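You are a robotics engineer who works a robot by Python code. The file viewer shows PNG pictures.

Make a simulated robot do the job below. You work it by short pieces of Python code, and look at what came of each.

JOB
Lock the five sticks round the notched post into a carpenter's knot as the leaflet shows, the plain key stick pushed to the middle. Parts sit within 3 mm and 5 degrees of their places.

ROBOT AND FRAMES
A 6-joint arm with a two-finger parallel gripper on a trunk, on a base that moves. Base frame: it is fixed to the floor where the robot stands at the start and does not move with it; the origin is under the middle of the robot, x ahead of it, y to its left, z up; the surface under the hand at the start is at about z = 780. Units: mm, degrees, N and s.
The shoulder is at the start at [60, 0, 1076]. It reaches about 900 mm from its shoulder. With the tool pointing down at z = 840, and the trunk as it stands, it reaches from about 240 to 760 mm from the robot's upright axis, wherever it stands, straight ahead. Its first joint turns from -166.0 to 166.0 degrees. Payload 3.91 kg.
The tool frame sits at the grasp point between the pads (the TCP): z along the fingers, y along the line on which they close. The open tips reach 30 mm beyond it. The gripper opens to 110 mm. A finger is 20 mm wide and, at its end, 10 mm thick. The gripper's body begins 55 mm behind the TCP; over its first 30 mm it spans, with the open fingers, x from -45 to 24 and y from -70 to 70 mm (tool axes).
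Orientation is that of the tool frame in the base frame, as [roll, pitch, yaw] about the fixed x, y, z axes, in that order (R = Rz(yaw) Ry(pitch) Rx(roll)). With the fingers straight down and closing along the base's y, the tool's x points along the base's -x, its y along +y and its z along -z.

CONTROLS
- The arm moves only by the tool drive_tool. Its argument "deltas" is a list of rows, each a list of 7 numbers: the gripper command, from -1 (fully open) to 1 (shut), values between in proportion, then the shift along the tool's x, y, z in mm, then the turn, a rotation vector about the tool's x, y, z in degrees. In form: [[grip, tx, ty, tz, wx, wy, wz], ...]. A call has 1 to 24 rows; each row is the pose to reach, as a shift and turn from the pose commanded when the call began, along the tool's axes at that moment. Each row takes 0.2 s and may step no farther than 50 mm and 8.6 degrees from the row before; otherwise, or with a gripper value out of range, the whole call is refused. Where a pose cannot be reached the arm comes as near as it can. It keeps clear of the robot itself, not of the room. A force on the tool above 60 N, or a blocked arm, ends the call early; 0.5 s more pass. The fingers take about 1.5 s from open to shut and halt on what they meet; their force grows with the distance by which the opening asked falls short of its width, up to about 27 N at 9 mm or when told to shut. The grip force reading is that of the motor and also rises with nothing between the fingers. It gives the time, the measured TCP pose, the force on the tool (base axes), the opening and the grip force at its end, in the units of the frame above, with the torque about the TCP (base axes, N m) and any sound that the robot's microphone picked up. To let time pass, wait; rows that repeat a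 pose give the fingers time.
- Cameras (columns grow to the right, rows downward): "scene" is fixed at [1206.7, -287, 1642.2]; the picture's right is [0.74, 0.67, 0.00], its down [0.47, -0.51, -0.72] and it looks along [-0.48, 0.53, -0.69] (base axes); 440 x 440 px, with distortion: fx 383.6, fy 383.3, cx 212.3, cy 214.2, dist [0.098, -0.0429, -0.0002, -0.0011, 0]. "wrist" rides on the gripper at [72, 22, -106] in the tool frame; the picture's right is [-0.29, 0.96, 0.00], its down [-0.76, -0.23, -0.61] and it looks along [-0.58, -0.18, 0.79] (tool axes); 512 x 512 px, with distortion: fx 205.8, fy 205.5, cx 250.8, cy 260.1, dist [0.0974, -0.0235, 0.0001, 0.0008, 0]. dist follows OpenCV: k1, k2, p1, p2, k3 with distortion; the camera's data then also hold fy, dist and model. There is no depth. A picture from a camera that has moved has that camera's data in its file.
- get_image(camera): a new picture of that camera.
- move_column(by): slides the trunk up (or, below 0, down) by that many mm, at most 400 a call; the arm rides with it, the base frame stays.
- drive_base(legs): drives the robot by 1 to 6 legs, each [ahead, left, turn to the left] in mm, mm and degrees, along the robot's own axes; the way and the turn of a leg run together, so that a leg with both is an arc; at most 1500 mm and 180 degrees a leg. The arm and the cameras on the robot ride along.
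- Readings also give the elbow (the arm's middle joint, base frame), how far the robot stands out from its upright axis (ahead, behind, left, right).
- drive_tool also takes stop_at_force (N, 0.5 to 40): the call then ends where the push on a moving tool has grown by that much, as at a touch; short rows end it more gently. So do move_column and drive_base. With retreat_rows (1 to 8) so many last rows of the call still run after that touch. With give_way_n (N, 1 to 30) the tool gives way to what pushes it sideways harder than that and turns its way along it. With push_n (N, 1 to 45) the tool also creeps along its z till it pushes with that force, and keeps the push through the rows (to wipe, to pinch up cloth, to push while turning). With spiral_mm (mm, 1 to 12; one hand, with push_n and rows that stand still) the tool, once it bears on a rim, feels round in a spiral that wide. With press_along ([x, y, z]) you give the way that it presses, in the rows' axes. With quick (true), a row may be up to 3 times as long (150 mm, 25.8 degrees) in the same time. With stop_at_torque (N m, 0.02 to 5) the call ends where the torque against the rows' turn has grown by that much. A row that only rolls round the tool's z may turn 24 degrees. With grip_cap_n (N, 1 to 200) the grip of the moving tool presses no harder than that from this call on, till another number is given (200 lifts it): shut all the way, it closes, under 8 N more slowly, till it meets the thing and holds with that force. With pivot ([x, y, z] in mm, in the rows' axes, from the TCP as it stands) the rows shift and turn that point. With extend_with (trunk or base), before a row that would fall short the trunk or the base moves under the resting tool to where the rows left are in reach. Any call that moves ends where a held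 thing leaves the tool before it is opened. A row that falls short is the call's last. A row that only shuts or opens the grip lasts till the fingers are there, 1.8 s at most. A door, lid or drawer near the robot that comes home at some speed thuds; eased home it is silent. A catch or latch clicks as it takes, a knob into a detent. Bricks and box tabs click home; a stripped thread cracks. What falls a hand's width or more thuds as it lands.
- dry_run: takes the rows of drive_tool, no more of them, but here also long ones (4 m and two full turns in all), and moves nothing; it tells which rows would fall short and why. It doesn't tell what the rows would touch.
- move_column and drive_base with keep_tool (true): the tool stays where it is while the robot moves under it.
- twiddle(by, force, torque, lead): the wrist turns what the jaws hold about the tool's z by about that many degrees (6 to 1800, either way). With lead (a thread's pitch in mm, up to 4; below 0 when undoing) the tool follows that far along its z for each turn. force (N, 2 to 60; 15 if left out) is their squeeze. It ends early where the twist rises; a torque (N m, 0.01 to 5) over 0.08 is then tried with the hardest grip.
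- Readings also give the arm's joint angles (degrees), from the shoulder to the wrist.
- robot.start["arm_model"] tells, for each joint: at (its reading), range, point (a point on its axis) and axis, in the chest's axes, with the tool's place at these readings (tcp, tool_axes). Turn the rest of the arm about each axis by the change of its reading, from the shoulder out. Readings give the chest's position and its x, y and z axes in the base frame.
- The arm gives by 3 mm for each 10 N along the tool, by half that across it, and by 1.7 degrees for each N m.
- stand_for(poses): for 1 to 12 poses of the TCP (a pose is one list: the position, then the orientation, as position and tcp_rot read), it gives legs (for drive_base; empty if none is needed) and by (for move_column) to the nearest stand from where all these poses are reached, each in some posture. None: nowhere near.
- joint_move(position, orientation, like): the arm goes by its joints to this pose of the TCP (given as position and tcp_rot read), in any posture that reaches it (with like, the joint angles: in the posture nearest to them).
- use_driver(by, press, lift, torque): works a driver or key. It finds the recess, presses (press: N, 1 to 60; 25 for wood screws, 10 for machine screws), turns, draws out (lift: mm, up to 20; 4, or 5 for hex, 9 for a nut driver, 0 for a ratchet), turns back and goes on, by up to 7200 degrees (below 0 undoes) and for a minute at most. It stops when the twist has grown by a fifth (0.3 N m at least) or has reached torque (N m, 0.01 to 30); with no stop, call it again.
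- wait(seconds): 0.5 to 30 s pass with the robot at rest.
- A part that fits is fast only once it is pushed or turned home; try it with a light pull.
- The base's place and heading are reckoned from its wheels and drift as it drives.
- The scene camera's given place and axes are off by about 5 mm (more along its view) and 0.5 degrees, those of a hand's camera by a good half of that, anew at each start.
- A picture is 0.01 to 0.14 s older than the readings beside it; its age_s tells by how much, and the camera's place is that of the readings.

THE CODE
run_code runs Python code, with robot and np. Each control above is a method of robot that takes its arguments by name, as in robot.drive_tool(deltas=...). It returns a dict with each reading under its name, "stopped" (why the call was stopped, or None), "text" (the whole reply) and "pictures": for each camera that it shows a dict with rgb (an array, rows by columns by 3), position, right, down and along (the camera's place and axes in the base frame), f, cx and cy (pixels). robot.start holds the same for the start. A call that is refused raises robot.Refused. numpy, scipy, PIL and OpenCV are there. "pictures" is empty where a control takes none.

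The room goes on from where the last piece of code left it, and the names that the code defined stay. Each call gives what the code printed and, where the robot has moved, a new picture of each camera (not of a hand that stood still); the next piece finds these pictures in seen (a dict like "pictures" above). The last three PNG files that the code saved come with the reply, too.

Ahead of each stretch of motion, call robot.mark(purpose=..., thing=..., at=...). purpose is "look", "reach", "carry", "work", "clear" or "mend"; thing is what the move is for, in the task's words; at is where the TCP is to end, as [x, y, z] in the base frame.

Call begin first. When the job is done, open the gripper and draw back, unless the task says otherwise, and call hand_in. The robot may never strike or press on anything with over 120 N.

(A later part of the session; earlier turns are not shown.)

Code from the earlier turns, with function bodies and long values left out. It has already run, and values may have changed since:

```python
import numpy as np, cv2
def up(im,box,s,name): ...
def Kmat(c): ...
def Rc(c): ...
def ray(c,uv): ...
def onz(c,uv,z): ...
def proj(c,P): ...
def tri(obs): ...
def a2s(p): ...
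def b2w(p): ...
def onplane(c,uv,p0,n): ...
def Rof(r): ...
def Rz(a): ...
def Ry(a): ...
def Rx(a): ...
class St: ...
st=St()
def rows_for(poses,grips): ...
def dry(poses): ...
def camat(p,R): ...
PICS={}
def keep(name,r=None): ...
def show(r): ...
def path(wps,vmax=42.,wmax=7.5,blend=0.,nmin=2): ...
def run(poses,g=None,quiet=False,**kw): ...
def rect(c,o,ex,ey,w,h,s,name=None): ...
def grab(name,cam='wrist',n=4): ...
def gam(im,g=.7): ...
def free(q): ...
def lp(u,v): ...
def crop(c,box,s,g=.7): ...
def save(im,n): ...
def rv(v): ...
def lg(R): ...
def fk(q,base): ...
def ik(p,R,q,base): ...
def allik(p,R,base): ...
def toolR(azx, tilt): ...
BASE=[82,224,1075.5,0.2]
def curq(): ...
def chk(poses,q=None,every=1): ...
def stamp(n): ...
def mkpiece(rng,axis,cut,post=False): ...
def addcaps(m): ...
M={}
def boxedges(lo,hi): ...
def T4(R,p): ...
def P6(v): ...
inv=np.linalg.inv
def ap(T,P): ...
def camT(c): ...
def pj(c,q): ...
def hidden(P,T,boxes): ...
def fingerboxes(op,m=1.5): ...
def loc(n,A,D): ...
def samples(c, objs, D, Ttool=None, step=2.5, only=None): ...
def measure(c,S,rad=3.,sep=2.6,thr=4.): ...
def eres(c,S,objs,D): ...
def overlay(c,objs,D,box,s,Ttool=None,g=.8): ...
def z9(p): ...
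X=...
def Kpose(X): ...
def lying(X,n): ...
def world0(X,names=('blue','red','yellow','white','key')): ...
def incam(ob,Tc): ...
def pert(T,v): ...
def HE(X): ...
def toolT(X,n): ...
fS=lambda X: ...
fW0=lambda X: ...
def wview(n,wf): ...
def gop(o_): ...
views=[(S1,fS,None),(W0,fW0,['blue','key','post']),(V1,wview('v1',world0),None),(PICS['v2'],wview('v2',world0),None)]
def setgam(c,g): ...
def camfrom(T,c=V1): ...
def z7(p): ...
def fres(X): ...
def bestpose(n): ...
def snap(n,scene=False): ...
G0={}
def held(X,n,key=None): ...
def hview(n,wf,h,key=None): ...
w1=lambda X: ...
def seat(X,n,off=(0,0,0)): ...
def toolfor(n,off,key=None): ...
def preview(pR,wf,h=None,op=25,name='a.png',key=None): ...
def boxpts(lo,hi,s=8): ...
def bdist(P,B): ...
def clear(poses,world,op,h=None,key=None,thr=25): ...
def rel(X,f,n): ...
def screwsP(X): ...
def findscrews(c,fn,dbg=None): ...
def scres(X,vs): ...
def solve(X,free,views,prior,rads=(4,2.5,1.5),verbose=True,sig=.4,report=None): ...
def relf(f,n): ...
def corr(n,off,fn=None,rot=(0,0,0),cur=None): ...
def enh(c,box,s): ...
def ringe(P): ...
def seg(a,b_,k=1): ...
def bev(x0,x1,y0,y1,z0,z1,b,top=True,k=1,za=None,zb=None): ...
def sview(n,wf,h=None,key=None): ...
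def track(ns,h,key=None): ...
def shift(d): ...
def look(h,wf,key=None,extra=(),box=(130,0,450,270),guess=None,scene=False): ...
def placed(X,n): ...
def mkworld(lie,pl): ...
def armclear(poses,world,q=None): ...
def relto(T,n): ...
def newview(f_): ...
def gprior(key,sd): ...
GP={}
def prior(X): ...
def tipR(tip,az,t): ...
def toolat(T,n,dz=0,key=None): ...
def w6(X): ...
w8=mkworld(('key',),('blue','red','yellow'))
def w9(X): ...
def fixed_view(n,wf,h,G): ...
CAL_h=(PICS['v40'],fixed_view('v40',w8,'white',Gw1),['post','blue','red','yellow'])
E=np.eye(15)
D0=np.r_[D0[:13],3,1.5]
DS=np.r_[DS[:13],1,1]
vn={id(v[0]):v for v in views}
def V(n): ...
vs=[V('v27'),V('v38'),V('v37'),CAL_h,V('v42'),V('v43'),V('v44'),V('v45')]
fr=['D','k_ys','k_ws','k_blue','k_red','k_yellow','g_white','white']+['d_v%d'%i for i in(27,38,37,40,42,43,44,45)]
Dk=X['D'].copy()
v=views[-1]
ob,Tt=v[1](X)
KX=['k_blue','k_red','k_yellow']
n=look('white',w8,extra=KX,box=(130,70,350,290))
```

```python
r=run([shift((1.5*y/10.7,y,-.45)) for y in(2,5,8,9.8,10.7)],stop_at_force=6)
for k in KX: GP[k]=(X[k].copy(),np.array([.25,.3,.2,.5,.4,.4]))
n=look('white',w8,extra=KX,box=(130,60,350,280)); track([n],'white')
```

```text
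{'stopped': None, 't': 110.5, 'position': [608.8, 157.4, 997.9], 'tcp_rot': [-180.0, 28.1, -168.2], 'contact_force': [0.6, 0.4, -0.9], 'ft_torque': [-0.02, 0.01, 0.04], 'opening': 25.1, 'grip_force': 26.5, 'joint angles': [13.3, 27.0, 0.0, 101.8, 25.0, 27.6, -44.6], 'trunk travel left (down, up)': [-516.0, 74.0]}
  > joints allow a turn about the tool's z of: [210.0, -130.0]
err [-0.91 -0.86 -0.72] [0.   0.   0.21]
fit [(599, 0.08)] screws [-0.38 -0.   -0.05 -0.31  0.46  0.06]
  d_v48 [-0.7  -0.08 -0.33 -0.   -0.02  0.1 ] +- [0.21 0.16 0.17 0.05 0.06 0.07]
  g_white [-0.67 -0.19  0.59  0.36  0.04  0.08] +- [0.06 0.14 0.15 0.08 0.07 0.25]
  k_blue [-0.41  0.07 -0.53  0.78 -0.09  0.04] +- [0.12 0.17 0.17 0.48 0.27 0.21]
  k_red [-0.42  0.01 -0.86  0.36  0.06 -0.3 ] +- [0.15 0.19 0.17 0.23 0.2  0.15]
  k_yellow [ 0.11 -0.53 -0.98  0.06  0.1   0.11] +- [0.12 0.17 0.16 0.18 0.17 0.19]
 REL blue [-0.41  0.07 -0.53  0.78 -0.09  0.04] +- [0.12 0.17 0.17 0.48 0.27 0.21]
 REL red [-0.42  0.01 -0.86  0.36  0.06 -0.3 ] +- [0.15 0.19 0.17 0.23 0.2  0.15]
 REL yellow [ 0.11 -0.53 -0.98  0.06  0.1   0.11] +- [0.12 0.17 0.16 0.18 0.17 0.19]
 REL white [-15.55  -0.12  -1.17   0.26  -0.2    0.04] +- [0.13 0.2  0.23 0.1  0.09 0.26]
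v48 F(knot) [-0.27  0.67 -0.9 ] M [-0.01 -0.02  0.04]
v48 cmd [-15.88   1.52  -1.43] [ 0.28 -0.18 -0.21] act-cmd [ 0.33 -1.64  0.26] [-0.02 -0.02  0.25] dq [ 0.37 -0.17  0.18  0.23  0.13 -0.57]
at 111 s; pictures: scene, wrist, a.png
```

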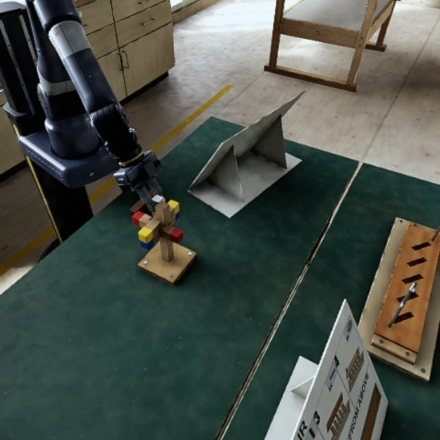

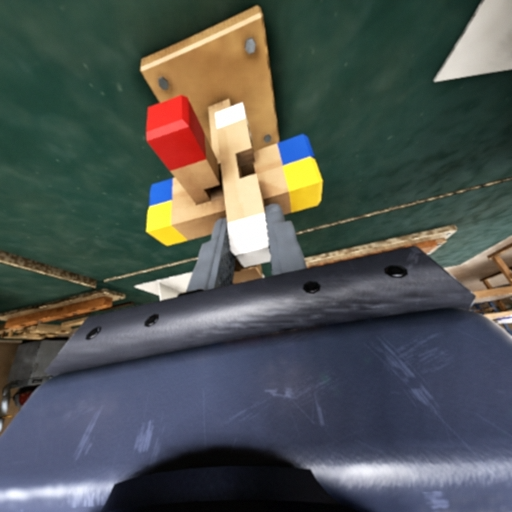

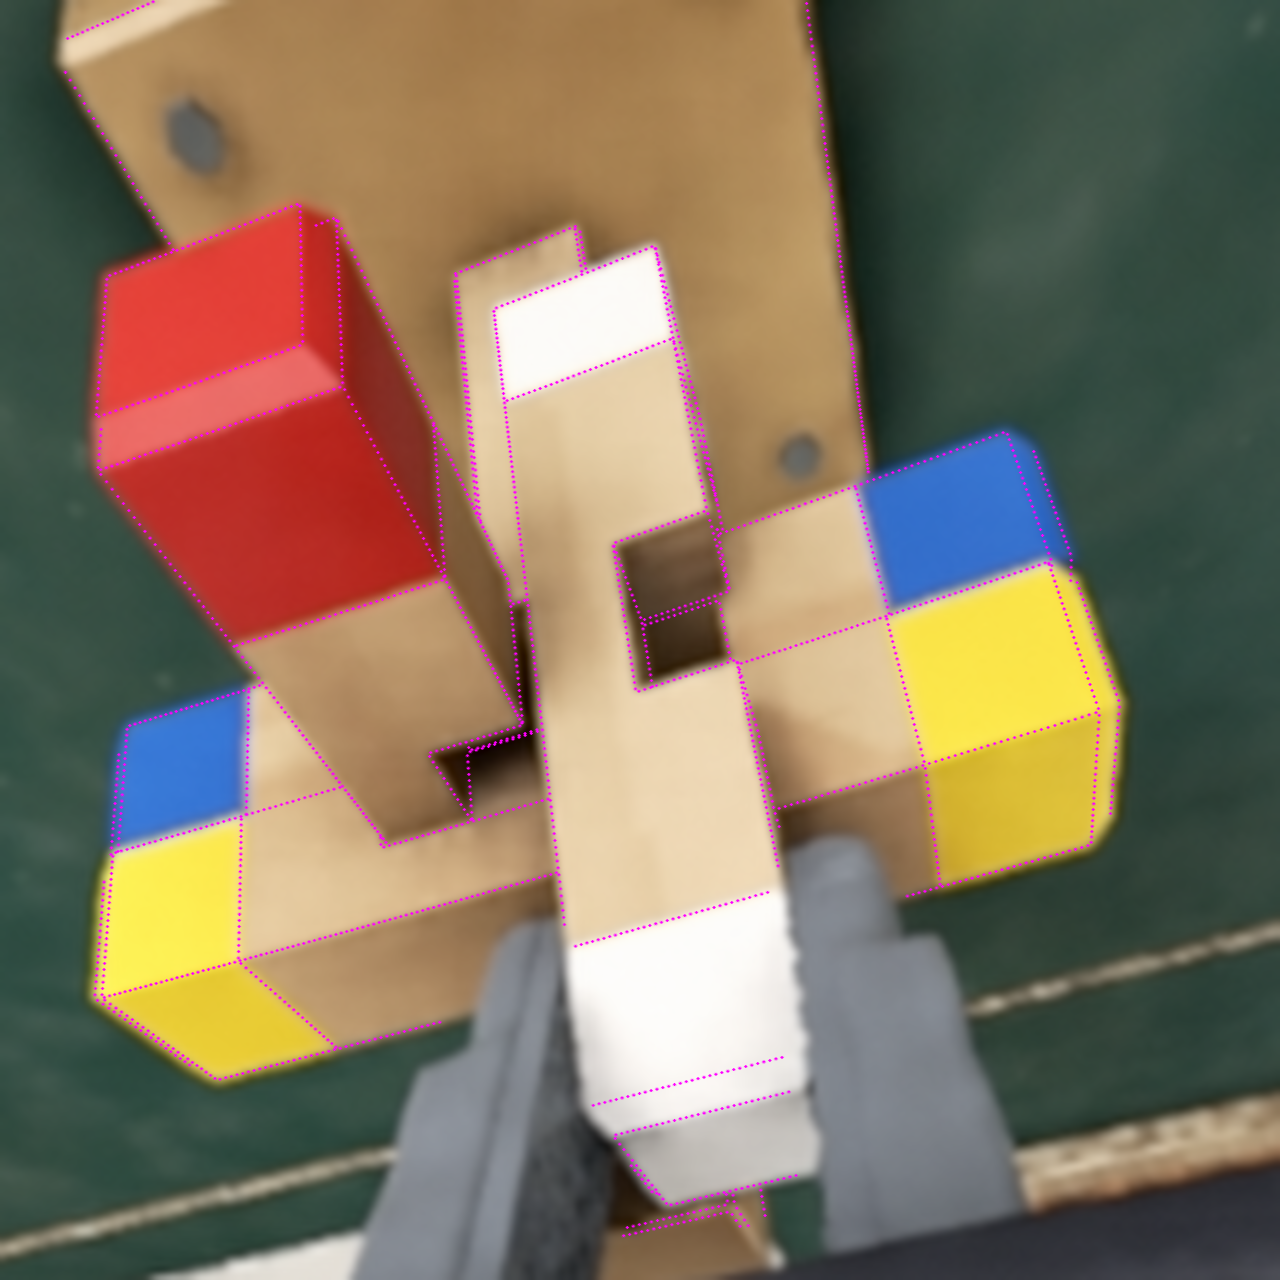

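```python
r=run([shift((1.6,0,.2)),shift((3,0,.2)),shift((4,0,.2))])
for k in KX: GP[k]=(X[k].copy(),np.array([.25,.3,.2,.5,.4,.4]))
n=look('white',w8,extra=KX,box=(130,60,350,280)); track([n],'white')
```

```text
{'stopped': None, 't': 111.5, 'position': [609.8, 154.4, 999.8], 'tcp_rot': [-180.0, 28.1, -168.2], 'contact_force': [-0.6, 1.1, -2.1], 'ft_torque': [0.03, 0.03, 0.0], 'opening': 25.1, 'grip_force': 26.8, 'joint angles': [13.8, 27.0, 0.0, 101.5, 25.1, 28.0, -45.2], 'trunk travel left (down, up)': [-516.0, 74.0]}
  > joints allow a turn about the tool's z of: [210.0, -120.0]
err [-0.73  0.06  0.98] [0.   0.   0.21]
fit [(566, 0.08)] screws [-0.13 -0.07 -0.42 -0.26  0.45  0.05]
  d_v49 [-0.65  0.28 -0.99 -0.02  0.03  0.04] +- [0.21 0.16 0.17 0.05 0.06 0.07]
  g_white [-0.68 -0.18  0.59  0.4   0.06  0.08] +- [0.07 0.14 0.16 0.08 0.09 0.25]
  k_blue [-0.41  0.07 -0.53  0.76 -0.08  0.01] +- [0.12 0.17 0.17 0.48 0.27 0.21]
  k_red [-0.51  0.01 -0.9   0.17  0.04 -0.27] +- [0.15 0.19 0.17 0.24 0.2  0.15]
  k_yellow [ 0.12 -0.33 -1.05 -0.08  0.19  0.15] +- [0.12 0.17 0.16 0.18 0.17 0.2 ]
 REL blue [-0.41  0.07 -0.53  0.76 -0.08  0.01] +- [0.12 0.17 0.17 0.48 0.27 0.21]
 REL red [-0.51  0.01 -0.9   0.17  0.04 -0.27] +- [0.15 0.19 0.17 0.24 0.2  0.15]
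 REL yellow [ 0.12 -0.33 -1.05 -0.08  0.19  0.15] +- [0.12 0.17 0.16 0.18 0.17 0.2 ]
 REL white [-11.82  -0.03  -0.17   0.26  -0.22   0.04] +- [0.13 0.21 0.23 0.11 0.1  0.26]
v49 F(knot) [-1.2  -0.36 -2.1 ] M [-0.02  0.04  0.  ]
v49 cmd [-11.89   1.54  -1.23] [ 0.32 -0.16 -0.21] act-cmd [ 0.07 -1.57  1.06] [-0.05 -0.07  0.25] dq [ 0.33 -0.35  0.21  0.06  0.22 -0.48]
at 112 s; pictures: scene, wrist, a.png
```

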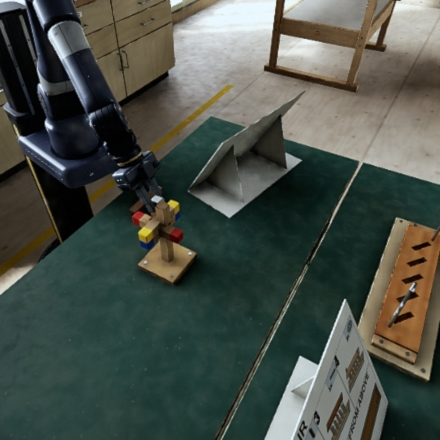

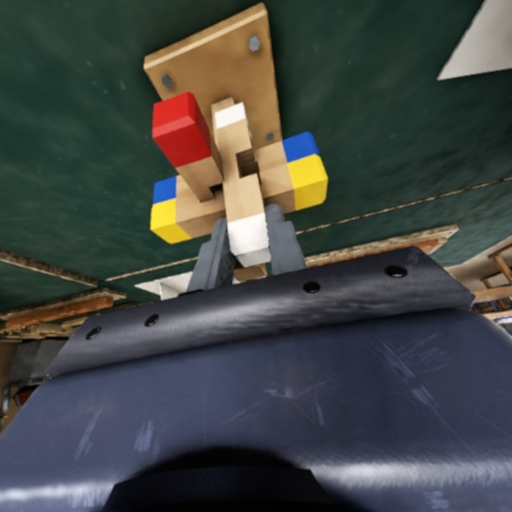

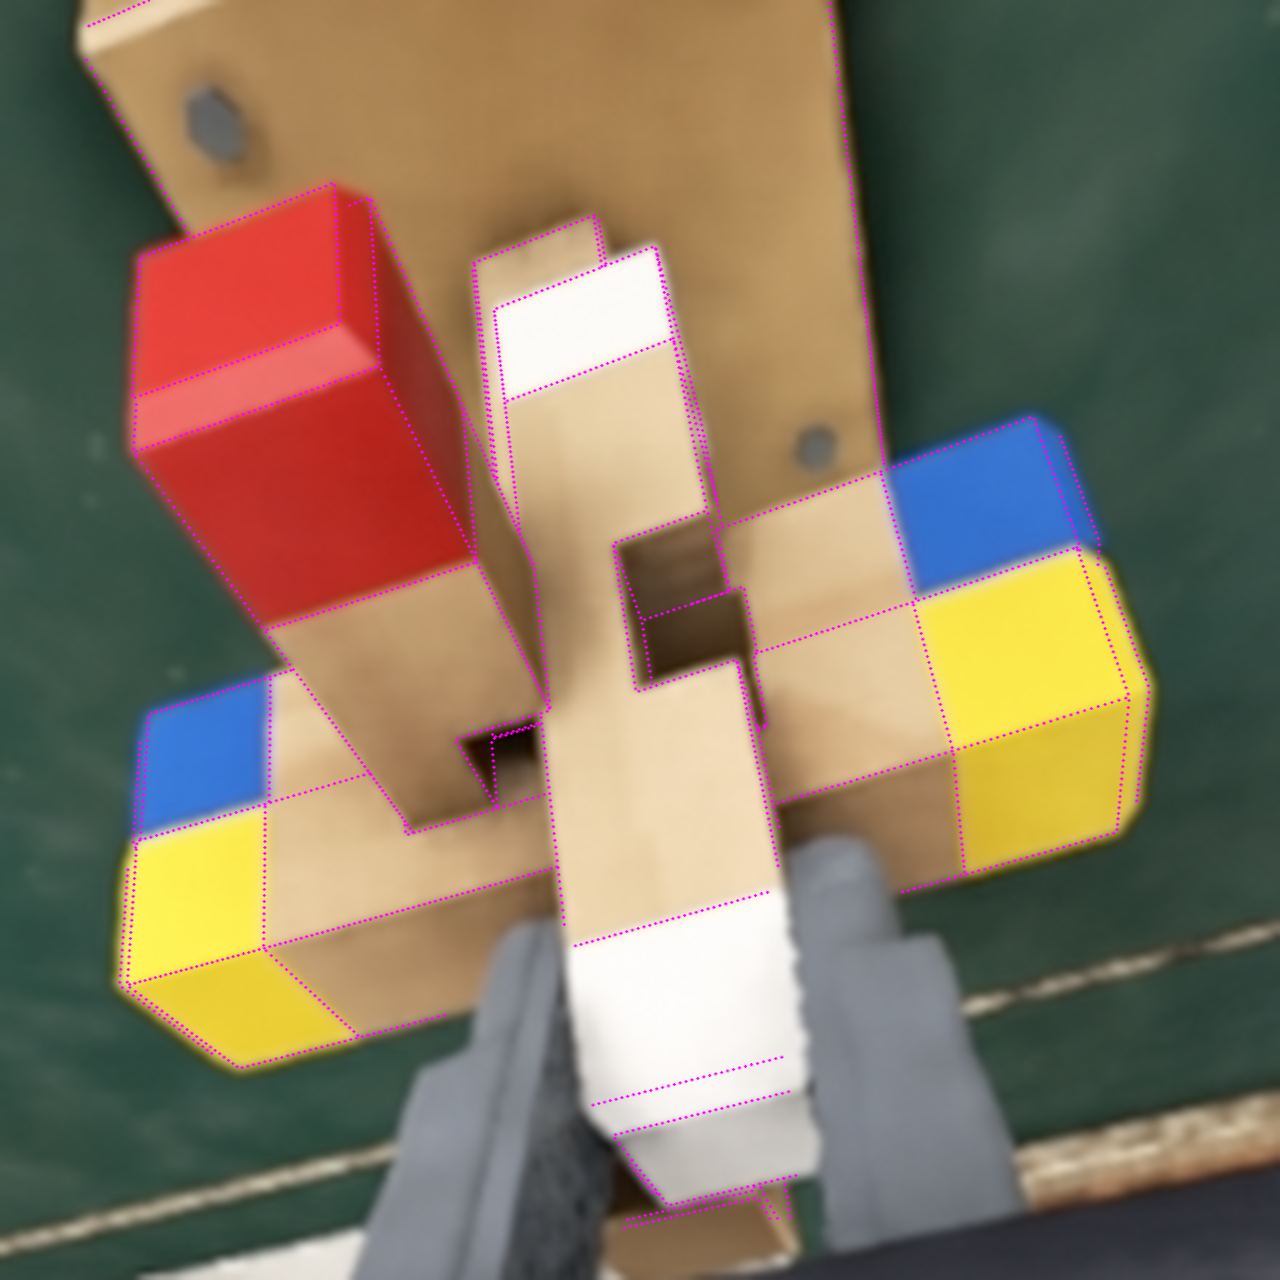

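```python
r=run([shift((x,0,-.5)) for x in(2,5,8.3,10.7,11.8,12.3)],stop_at_force=8)
for k in KX: GP[k]=(X[k].copy(),np.array([.4,.3,.2,.5,.5,.5]))
n=look('white',w8,extra=KX,box=(130,60,350,280)); track([n],'white')
```

```text
{'stopped': None, 't': 113.1, 'position': [613.0, 141.9, 999.9], 'tcp_rot': [-180.0, 28.1, -168.2], 'contact_force': [-0.4, -0.8, -0.6], 'ft_torque': [0.01, 0.05, 0.03], 'opening': 25.1, 'grip_force': 26.7, 'joint angles': [15.4, 27.7, 0.0, 100.5, 25.9, 28.9, -47.2], 'trunk travel left (down, up)': [-516.0, 74.0]}
  > joints allow a turn about the tool's z of: [220.0, -120.0]
err [-0.04 -0.4   1.58] [0.   0.   0.21]
fit [(535, 0.09)] screws [-0.25 -0.28  0.01 -0.17  0.15  0.19]
  d_v50 [-0.64  0.96 -0.47 -0.07  0.08  0.18] +- [0.21 0.23 0.17 0.07 0.06 0.07]
  g_white [-0.66 -0.2   0.63  0.35  0.06  0.13] +- [0.08 0.14 0.16 0.08 0.09 0.26]
  k_blue [-0.13 -0.04 -0.57  0.62 -0.23  0.3 ] +- [0.17 0.16 0.17 0.41 0.33 0.26]
  k_red [-0.15 -0.11 -0.9   0.1   0.01  0.24] +- [0.19 0.19 0.17 0.24 0.22 0.16]
  k_yellow [-0.03 -0.32 -1.08 -0.14  0.06  0.37] +- [0.18 0.18 0.15 0.19 0.21 0.24]
 REL blue [-0.13 -0.04 -0.57  0.62 -0.23  0.3 ] +- [0.17 0.16 0.17 0.41 0.33 0.26]
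 REL red [-0.15 -0.11 -0.9   0.1   0.01  0.24] +- [0.19 0.19 0.17 0.24 0.22 0.16]
 REL yellow [-0.03 -0.32 -1.08 -0.14  0.06  0.37] +- [0.18 0.18 0.15 0.19 0.21 0.24]
 REL white [-0.35 -0.04 -0.24  0.11 -0.24  0.21] +- [0.18 0.21 0.23 0.11 0.11 0.27]
v50 F(knot) [ 0.7  -0.55 -0.6 ] M [-0.05  0.02  0.03]
v50 cmd [ 0.42  1.51 -1.7 ] [ 0.27 -0.16 -0.16] act-cmd [-0.78 -1.55  1.45] [-0.16 -0.08  0.37] dq [ 0.29 -0.36  0.22 -0.04  0.3  -0.3 ]
at 113 s; pictures: scene, wrist, a.png
```

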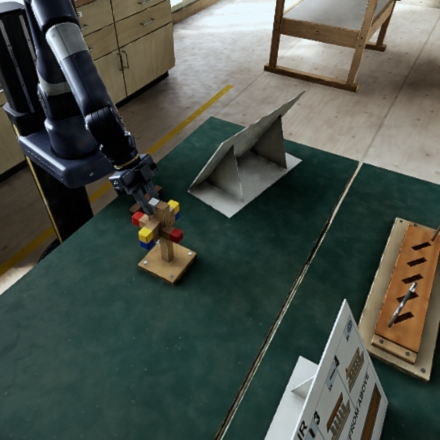

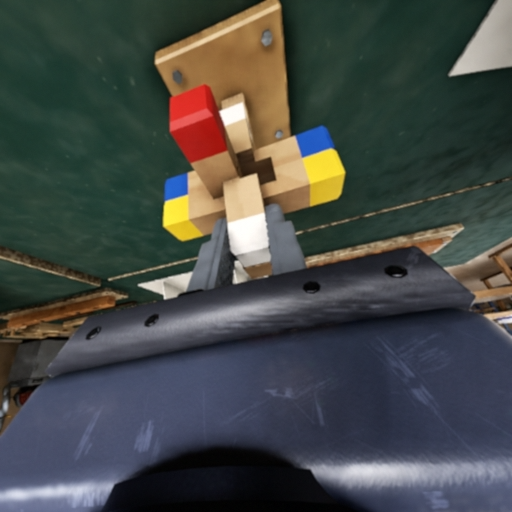

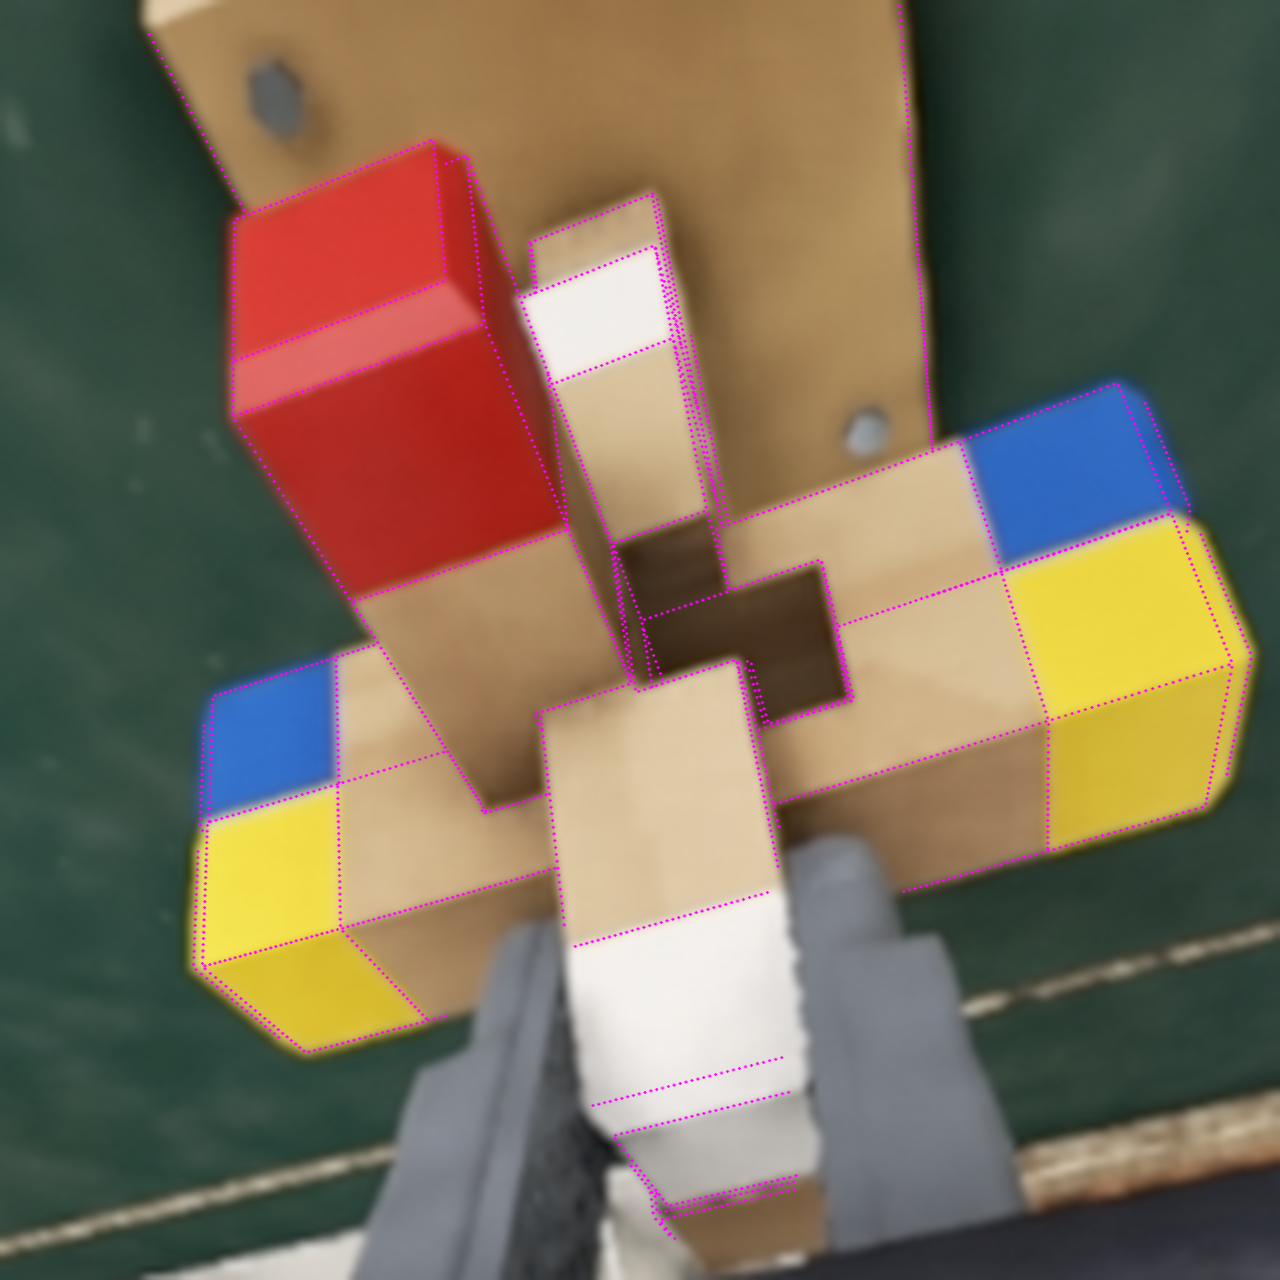

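```python
X['k_white']=np.array([0,0,-1.2,0,0,0.]); GP.pop('g_white')
w10=mkworld(('key',),('blue','red','yellow','white')); w11=mkworld((),('blue','red','yellow','white'))
pb=shift((0,-42,22))
robot.mark(purpose='clear',thing='white stick',at=pb[0].tolist())
p0=shift((.5,0,-.5))
r=run([p0,p0,p0],g=[1,gop(30),gop(52)],quiet=True)
ps=path([pb],vmax=25); clear(ps,w10(X),52)
r=run(ps)
KX=['k_blue','k_red','k_yellow','k_white']
for k in KX: GP[k]=(X[k].copy(),np.array([.5,.3,.3,.5,.6,.6]))
n=look(None,w10,extra=KX,box=(130,70,350,290),scene=True); CAL_w=views[-1]
Tk=lying(X,'key'); ak=X['key'][2]; tk=22
pk=tipR(ap(Tk,[0,-54,-12.8+3.5+10*np.sin(np.radians(tk))]),ak+90,tk); pre=pk[0]+[0,0,38]
ps=path([([470,185,985],toolR(135,8)),(pre,pk[1])],blend=1.5)
q=chk(ps+[pk],every=2); clear(ps+[pk],w10(X),52,thr=60); armclear(ps+[pk],w10(X))
for y in(-160,-85): print([q.round() for q in allik(*tipR(ap(Kpose(X),[-13,y,-6]),11.8,tk),BASE)])
```

```text
near {('fing', 'post'): (15.6, 0), ('fing', 'yellow'): (19.6, 0), ('fing', 'white'): (12.3, 0)}
{'stopped': None, 't': 115.7, 'position': [570.2, 135.0, 1021.6], 'tcp_rot': [-179.9, 27.8, -168.2], 'contact_force': [0.4, 0.6, 0.3], 'ft_torque': [-0.06, -0.02, -0.01], 'opening': 52.4, 'grip_force': 0.0, 'joint angles': [18.4, 20.5, 0.0, 106.2, 26.5, 31.4, -50.0], 'trunk travel left (down, up)': [-516.0, 74.0]}
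  > joints allow a turn about the tool's z of: [220.0, -120.0]
err [-1.73  1.28  1.28] [-0.15  0.28  0.16]
fit [(350, 0.14)] screws [ 0.6  -0.41 -0.3   0.19 -0.53  0.32]
  d_v51 [ 0.68 -0.03  0.68 -0.09  0.06  0.  ] +- [0.31 0.28 0.28 0.07 0.07 0.08]
  k_blue [-0.14  0.07 -0.33  0.65 -0.31  0.15] +- [0.22 0.22 0.23 0.45 0.41 0.37]
  k_red [-0.04 -0.28 -0.9   0.63  0.08 -0.22] +- [0.27 0.26 0.26 0.31 0.41 0.25]
  k_yellow [-0.12 -0.42 -0.96  0.27 -0.09  0.16] +- [0.22 0.22 0.22 0.29 0.34 0.38]
  k_white [ 0.28 -0.19 -1.36  0.24 -0.07  0.1 ] +- [0.28 0.23 0.24 0.18 0.3  0.53]
 REL blue [-0.14  0.07 -0.33  0.65 -0.31  0.15] +- [0.22 0.22 0.23 0.45 0.41 0.37]
 REL red [-0.04 -0.28 -0.9   0.63  0.08 -0.22] +- [0.27 0.26 0.26 0.31 0.41 0.25]
 REL yellow [-0.12 -0.42 -0.96  0.27 -0.09  0.16] +- [0.22 0.22 0.22 0.29 0.34 0.38]
 REL white [ 0.28 -0.19 -1.36  0.24 -0.07  0.1 ] +- [0.28 0.23 0.24 0.18 0.3  0.53]
v51 F(knot) [-0.51  0.51  0.3 ] M [ 0.01 -0.06 -0.01]
0 [ 566.  137. 1018.] [ 17.  20. 106.  23.  32. -43.] 
2 [ 543.  148. 1010.] [ 14.  20. 107.  11.  37. -17.] 
4 [ 520.  160. 1002.] [ 12.  20. 107.   5.  43.   3.] 
6 [498. 171. 995.] [ 10.  21. 107.   4.  50.  18.] 
8 [475. 182. 981.] [ 10.  23. 107.   5.  55.  30.] 
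10 [456. 193. 942.] [ 12.  28. 111.  12.  51.  36.] 
12 [440. 202. 888.] [ 15.  36. 115.  23.  42.  36.] 
14 [429. 208. 853.] [ 17.  42. 117.  33.  37.  33.] 
15 [429. 208. 815.] [ 17.  49. 116.  38.  32.  26.] 
near {('fing', 'post'): (50.5, 0), ('fing', 'red'): (42.3, 1), ('fing', 'yellow'): (53.1, 0), ('fing', 'white'): (26.4, 0), ('body', 'red'): (48.2, 12), ('fing', 'key'): (13.3, 15), ('fing', 'table'): (3.5, 15)}
arm near {'red': (89, 15)}
[array([ 25.,  20., 123.,  35.,  23., 113.]), array([  25.,   20.,  123., -145.,  -23.,  -67.])]
[array([ 17.,  27., 112.,  26.,  24., 129.]), array([  17.,   27.,  112., -154.,  -24.,  -51.])]
at 116 s; pictures: scene, wrist, a.png
```

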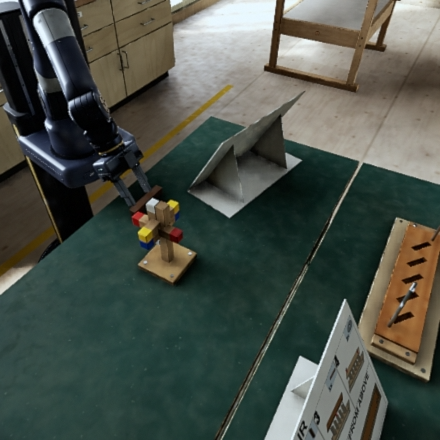

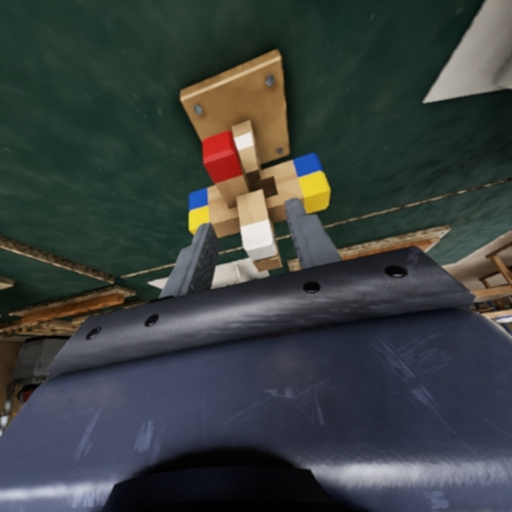

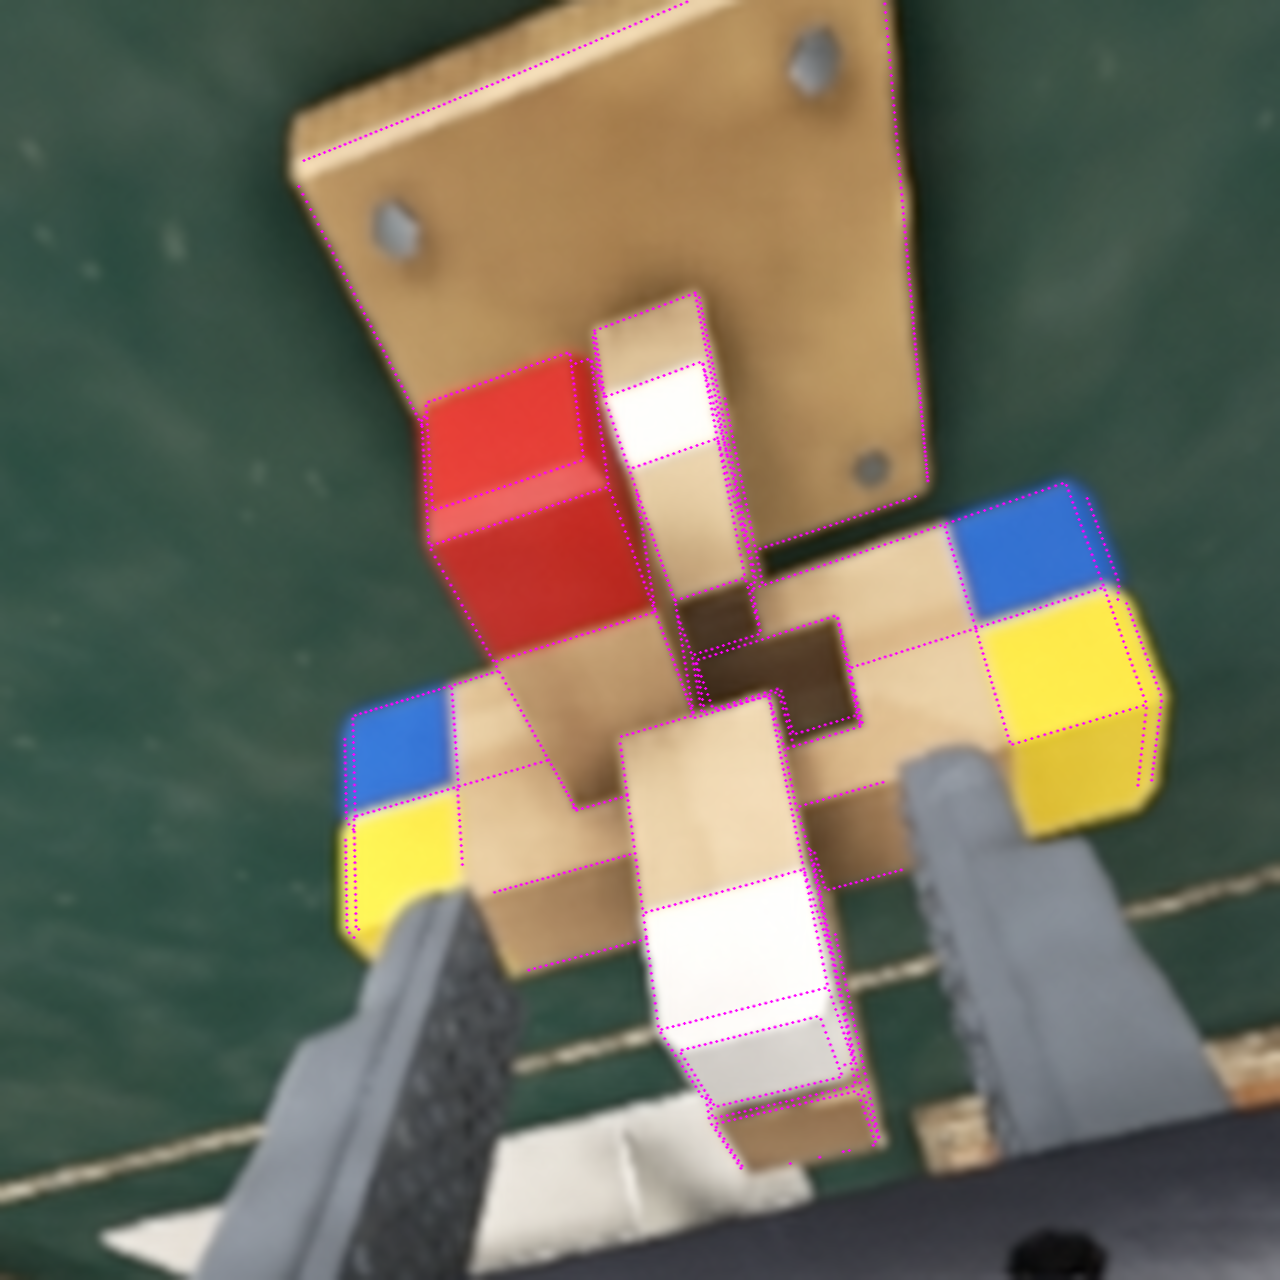

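```python
robot.mark(purpose='reach',thing='plain key stick',at=pk[0].tolist())
r=run(ps)
n,v=newview(lambda n:wview(n,w10)); setgam(v[0],1.6)
SS=solve(X,['key','d_'+n],[v],prior,rads=(6,3,1.5)); relto(lying(X,'key'),n)
ob,Tt=v[1](X); save(overlay(v[0],ob,X['D'],(130,0,380,280),4,Tt,g=.6),'a.png')
```

```text
{'stopped': None, 't': 119.0, 'position': [426.3, 206.7, 856.4], 'tcp_rot': [-179.8, -22.0, 101.1], 'contact_force': [-0.2, 0.1, -0.7], 'ft_torque': [-0.04, -0.01, -0.01], 'opening': 52.4, 'grip_force': 0.2, 'joint angles': [17.5, 41.2, 0.0, 117.2, 32.7, 37.3, 32.6], 'trunk travel left (down, up)': [-516.0, 74.0]}
  > joints allow a turn about the tool's z of: [140.0, -200.0]
err [-2.2  -1.42  3.  ] [-0.04  0.18 -0.11]
fit [(124, 0.07)] screws []
  key [415.21 273.45  11.35] +- [0.68 0.61 0.13]
  d_v52 [-0.08 -0.12 -0.37 -0.02  0.   -0.01] +- [0.64 0.44 0.51 0.1  0.1  0.09]
tip in piece [ -2.6  -56.58  35.32] axes x [0.003, 0.927, 0.374] y [1.0, -0.002, -0.003]
at 119 s; pictures: scene, wrist, a.png
```

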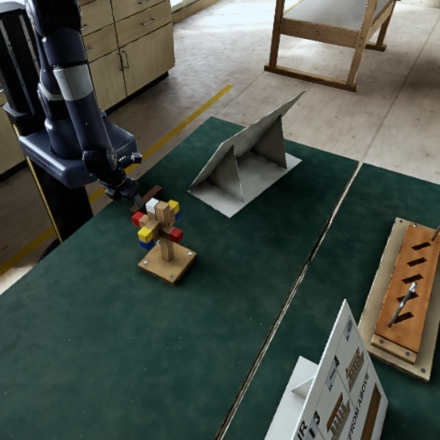

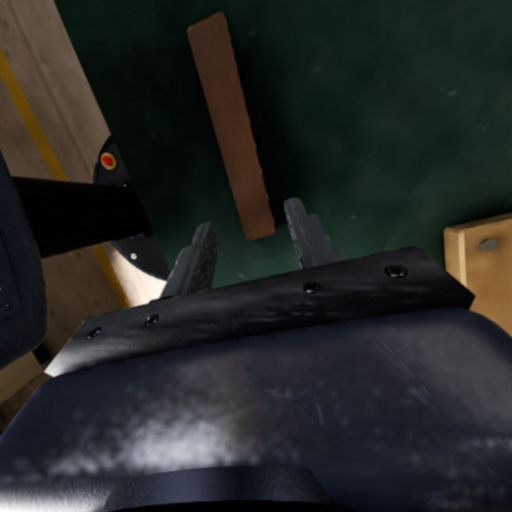

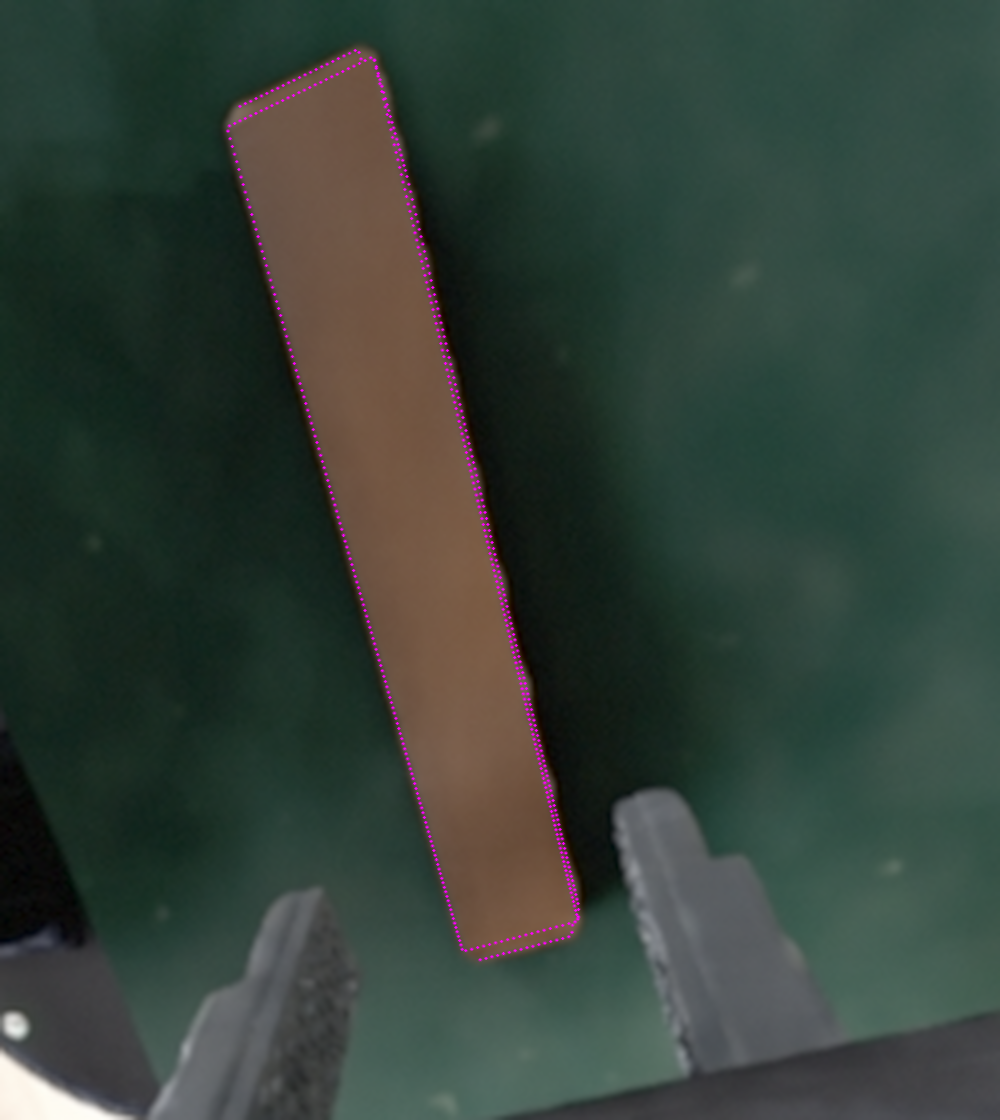

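```python
Tk=lying(X,'key')
ps=path([(st.p+Tk[:3,:3]@[1.2,1.5,-39.7],st.R)],vmax=22)
r=run(ps+[ps[-1]],g=[st.g]*len(ps)+[1])
n,v=newview(lambda n:hview(n,w11,'key')); setgam(v[0],1.6)
G0['key']=inv(toolT(X,n))@lying(X,'key'); X['g_key']=np.zeros(6); GP['g_key']=(np.zeros(6),np.array([3,3,.5,.3,.3,1]))
SS=solve(X,['g_key','d_'+n],[v],prior,rads=(4,2,1.5)); print(held(X,'key'),ap(inv(held(X,'key')),[0,0,30]))
pf,Rf=toolfor('key',(-7,-125,-1)); pm,_=toolfor('key',(-22,-158,0))
ps=path([(st.p+[0,0,50],toolR(98,tk)),(pm,toolR(22,tk)),(pf,Rf)],blend=.9,wmax=7.5,vmax=28)
chk(ps,every=2);clear(ps,w11(X),25,'key',thr=60);armclear(ps,w11(X)); clear(ps[:-2],w11(X),25,'key',thr=50)
```

```text
{'stopped': None, 't': 121.0, 'position': [428.2, 210.3, 815.0], 'tcp_rot': [-179.7, -21.9, 101.2], 'contact_force': [0.0, 0.1, 1.7], 'ft_torque': [-0.04, -0.02, 0.01], 'opening': 25.0, 'grip_force': 26.7, 'joint angles': [16.8, 49.1, 0.0, 115.7, 38.4, 31.9, 26.4], 'trunk travel left (down, up)': [-516.0, 74.0]}
  > joints allow a turn about the tool's z of: [140.0, -200.0]
err [-1.18  0.47  1.3 ] [-0.15  0.25  0.03]
fit [(111, 0.07)] screws []
  g_key [ 0.52 -0.16  0.43  0.07  0.05 -0.4 ] +- [0.13 1.26 0.46 0.29 0.29 0.1 ]
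  d_v53 [0. 0. 0. 0. 0. 0.] +- [0.7 0.7 0.7 0.1 0.1 0.1]
[[-0.    0.93  0.37 52.15]
 [ 1.    0.01 -0.    0.18]
 [-0.01  0.37 -0.93 44.85]
 [ 0.    0.    0.    1.  ]] [  0.15 -53.93  -5.63]
0 [429. 210. 827.] [ 17.  47. 116.  38.  33.  29.] 
2 [428. 205. 868.] [ 18.  38. 119.  36.  37.  37.] 
4 [425. 191. 886.] [ 22.  34. 122.  39.  35.  44.] 
6 [421. 177. 903.] [ 25.  29. 125.  43.  33.  53.] 
8 [418. 164. 920.] [ 28.  24. 127.  45.  31.  63.] 
10 [415. 150. 937.] [ 30.  19. 129.  44.  29.  76.] 
12 [419. 136. 951.] [ 29.  16. 130.  41.  26.  93.] 
14 [447. 128. 952.] [ 26.  18. 126.  37.  23. 110.] 
near {('body', 'red'): (51.0, 0), ('fing', 'table'): (15.2, 0), ('held', 'table'): (11.8, 0), ('wrist', 'chest'): (43.5, 11), ('held', 'red'): (7.2, 14), ('held', 'blue'): (40.0, 14), ('held', 'yellow'): (39.7, 14), ('held', 'white'): (26.9, 14), ('held', 'post'): (53.2, 14)}
arm near {}
near {('fing', 'table'): (15.2, 0), ('held', 'table'): (11.8, 0), ('wrist', 'chest'): (43.5, 11), ('held', 'red'): (43.6, 12)}
at 121 s; pictures: scene, wrist
```

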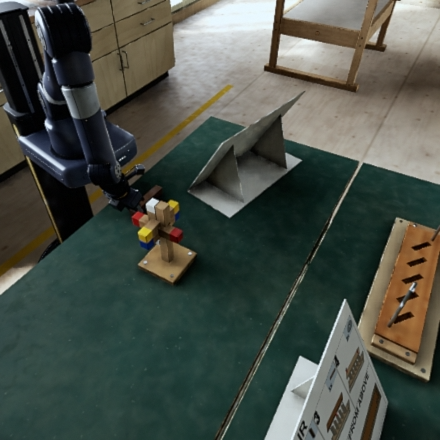

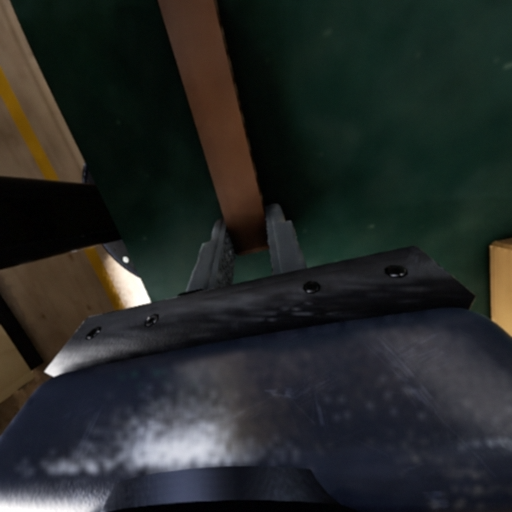

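```python
robot.mark(purpose='carry',thing='plain key stick',at=toolfor('key',(0,-33,0))[0].tolist())
pf,Rf=toolfor('key',(-8,-124,-1)); pm,_=toolfor('key',(-24,-152,0))
ps=path([(st.p+[0,0,50],toolR(98,tk)),(pm,toolR(20,tk)),(pf,Rf)],blend=.9,wmax=7.2,vmax=26)
clear(ps[:-1],w11(X),25,'key',thr=50)
r=run(ps)
for k in KX: GP[k]=(X[k].copy(),np.array([.2,.2,.15,.3,.3,.3]))
gprior('g_key',[.2,.7,.4,.25,.25,.15])
n=look('key',w11,extra=KX,box=(50,0,400,280),scene=True); track([n],'key')
c=PICS[n+'s']; ob,Tt=sview(n,w11,'key')(X); save(overlay(c,ob,X['D'],(105,180,205,290),10,Tt,g=.6),'b.png')
```

```text
near {('fing', 'table'): (14.1, 0), ('held', 'table'): (10.7, 0), ('wrist', 'chest'): (43.9, 12), ('held', 'red'): (18.3, 14), ('held', 'blue'): (47.3, 14), ('held', 'yellow'): (46.8, 14), ('held', 'white'): (34.6, 14)}
{'stopped': None, 't': 124.7, 'position': [446.9, 129.3, 953.6], 'tcp_rot': [-180.0, -21.8, 12.2], 'contact_force': [0.1, -0.1, -0.8], 'ft_torque': [0.05, 0.04, 0.01], 'opening': 25.1, 'grip_force': 26.7, 'joint angles': [26.0, 17.5, 0.0, 126.1, 35.8, 22.9, 110.5], 'trunk travel left (down, up)': [-516.0, 74.0]}
  > joints allow a turn about the tool's z of: [60.0, -280.0]
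err [-0.48 -0.01  1.77] [-0.19  0.01  0.04]
fit [(125, 0.13)] screws [ 0.01 -0.01]
  d_v54 [-0.33  0.45 -0.06 -0.03  0.05  0.02] +- [0.4  0.33 0.59 0.09 0.08 0.09]
  g_key [ 0.61 -0.38  0.45  0.07  0.04 -0.45] +- [0.14 0.15 0.38 0.25 0.23 0.12]
  k_blue [-0.14  0.07 -0.33  0.64 -0.3   0.14] +- [0.2  0.2  0.15 0.3  0.3  0.3 ]
  k_red [ 0.03 -0.36 -0.92  0.7   0.07  0.  ] +- [0.18 0.17 0.15 0.27 0.29 0.21]
  k_yellow [-0.12 -0.42 -0.96  0.27 -0.09  0.16] +- [0.2  0.2  0.15 0.3  0.3  0.3 ]
  k_white [ 0.27 -0.14 -1.34  0.35 -0.06  0.09] +- [0.2  0.18 0.15 0.23 0.3  0.3 ]
 REL blue [-0.14  0.07 -0.33  0.64 -0.3   0.14] +- [0.2  0.2  0.15 0.3  0.3  0.3 ]
 REL red [ 0.03 -0.36 -0.92  0.7   0.07  0.  ] +- [0.18 0.17 0.15 0.27 0.29 0.21]
 REL yellow [-0.12 -0.42 -0.96  0.27 -0.09  0.16] +- [0.2  0.2  0.15 0.3  0.3  0.3 ]
 REL white [ 0.27 -0.14 -1.34  0.35 -0.06  0.09] +- [0.2  0.18 0.15 0.23 0.3  0.3 ]
 REL key [  -7.98 -124.49    1.13   -0.11   -0.22    0.  ] +- [0.3  0.42 0.7  0.26 0.25 0.15]
v54 F(knot) [ 0.12  0.08 -0.8 ] M [-0.03  0.06  0.01]
v54 cmd [  -7.91 -124.22   -0.99] [ 0.   -0.02 -0.05] act-cmd [-0.06 -0.27  2.12] [-0.12 -0.2   0.05] dq [ 0.24 -0.3  -0.05 -0.72  0.24  0.49]
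at 125 s; pictures: scene, wrist, a.png, b.png
```

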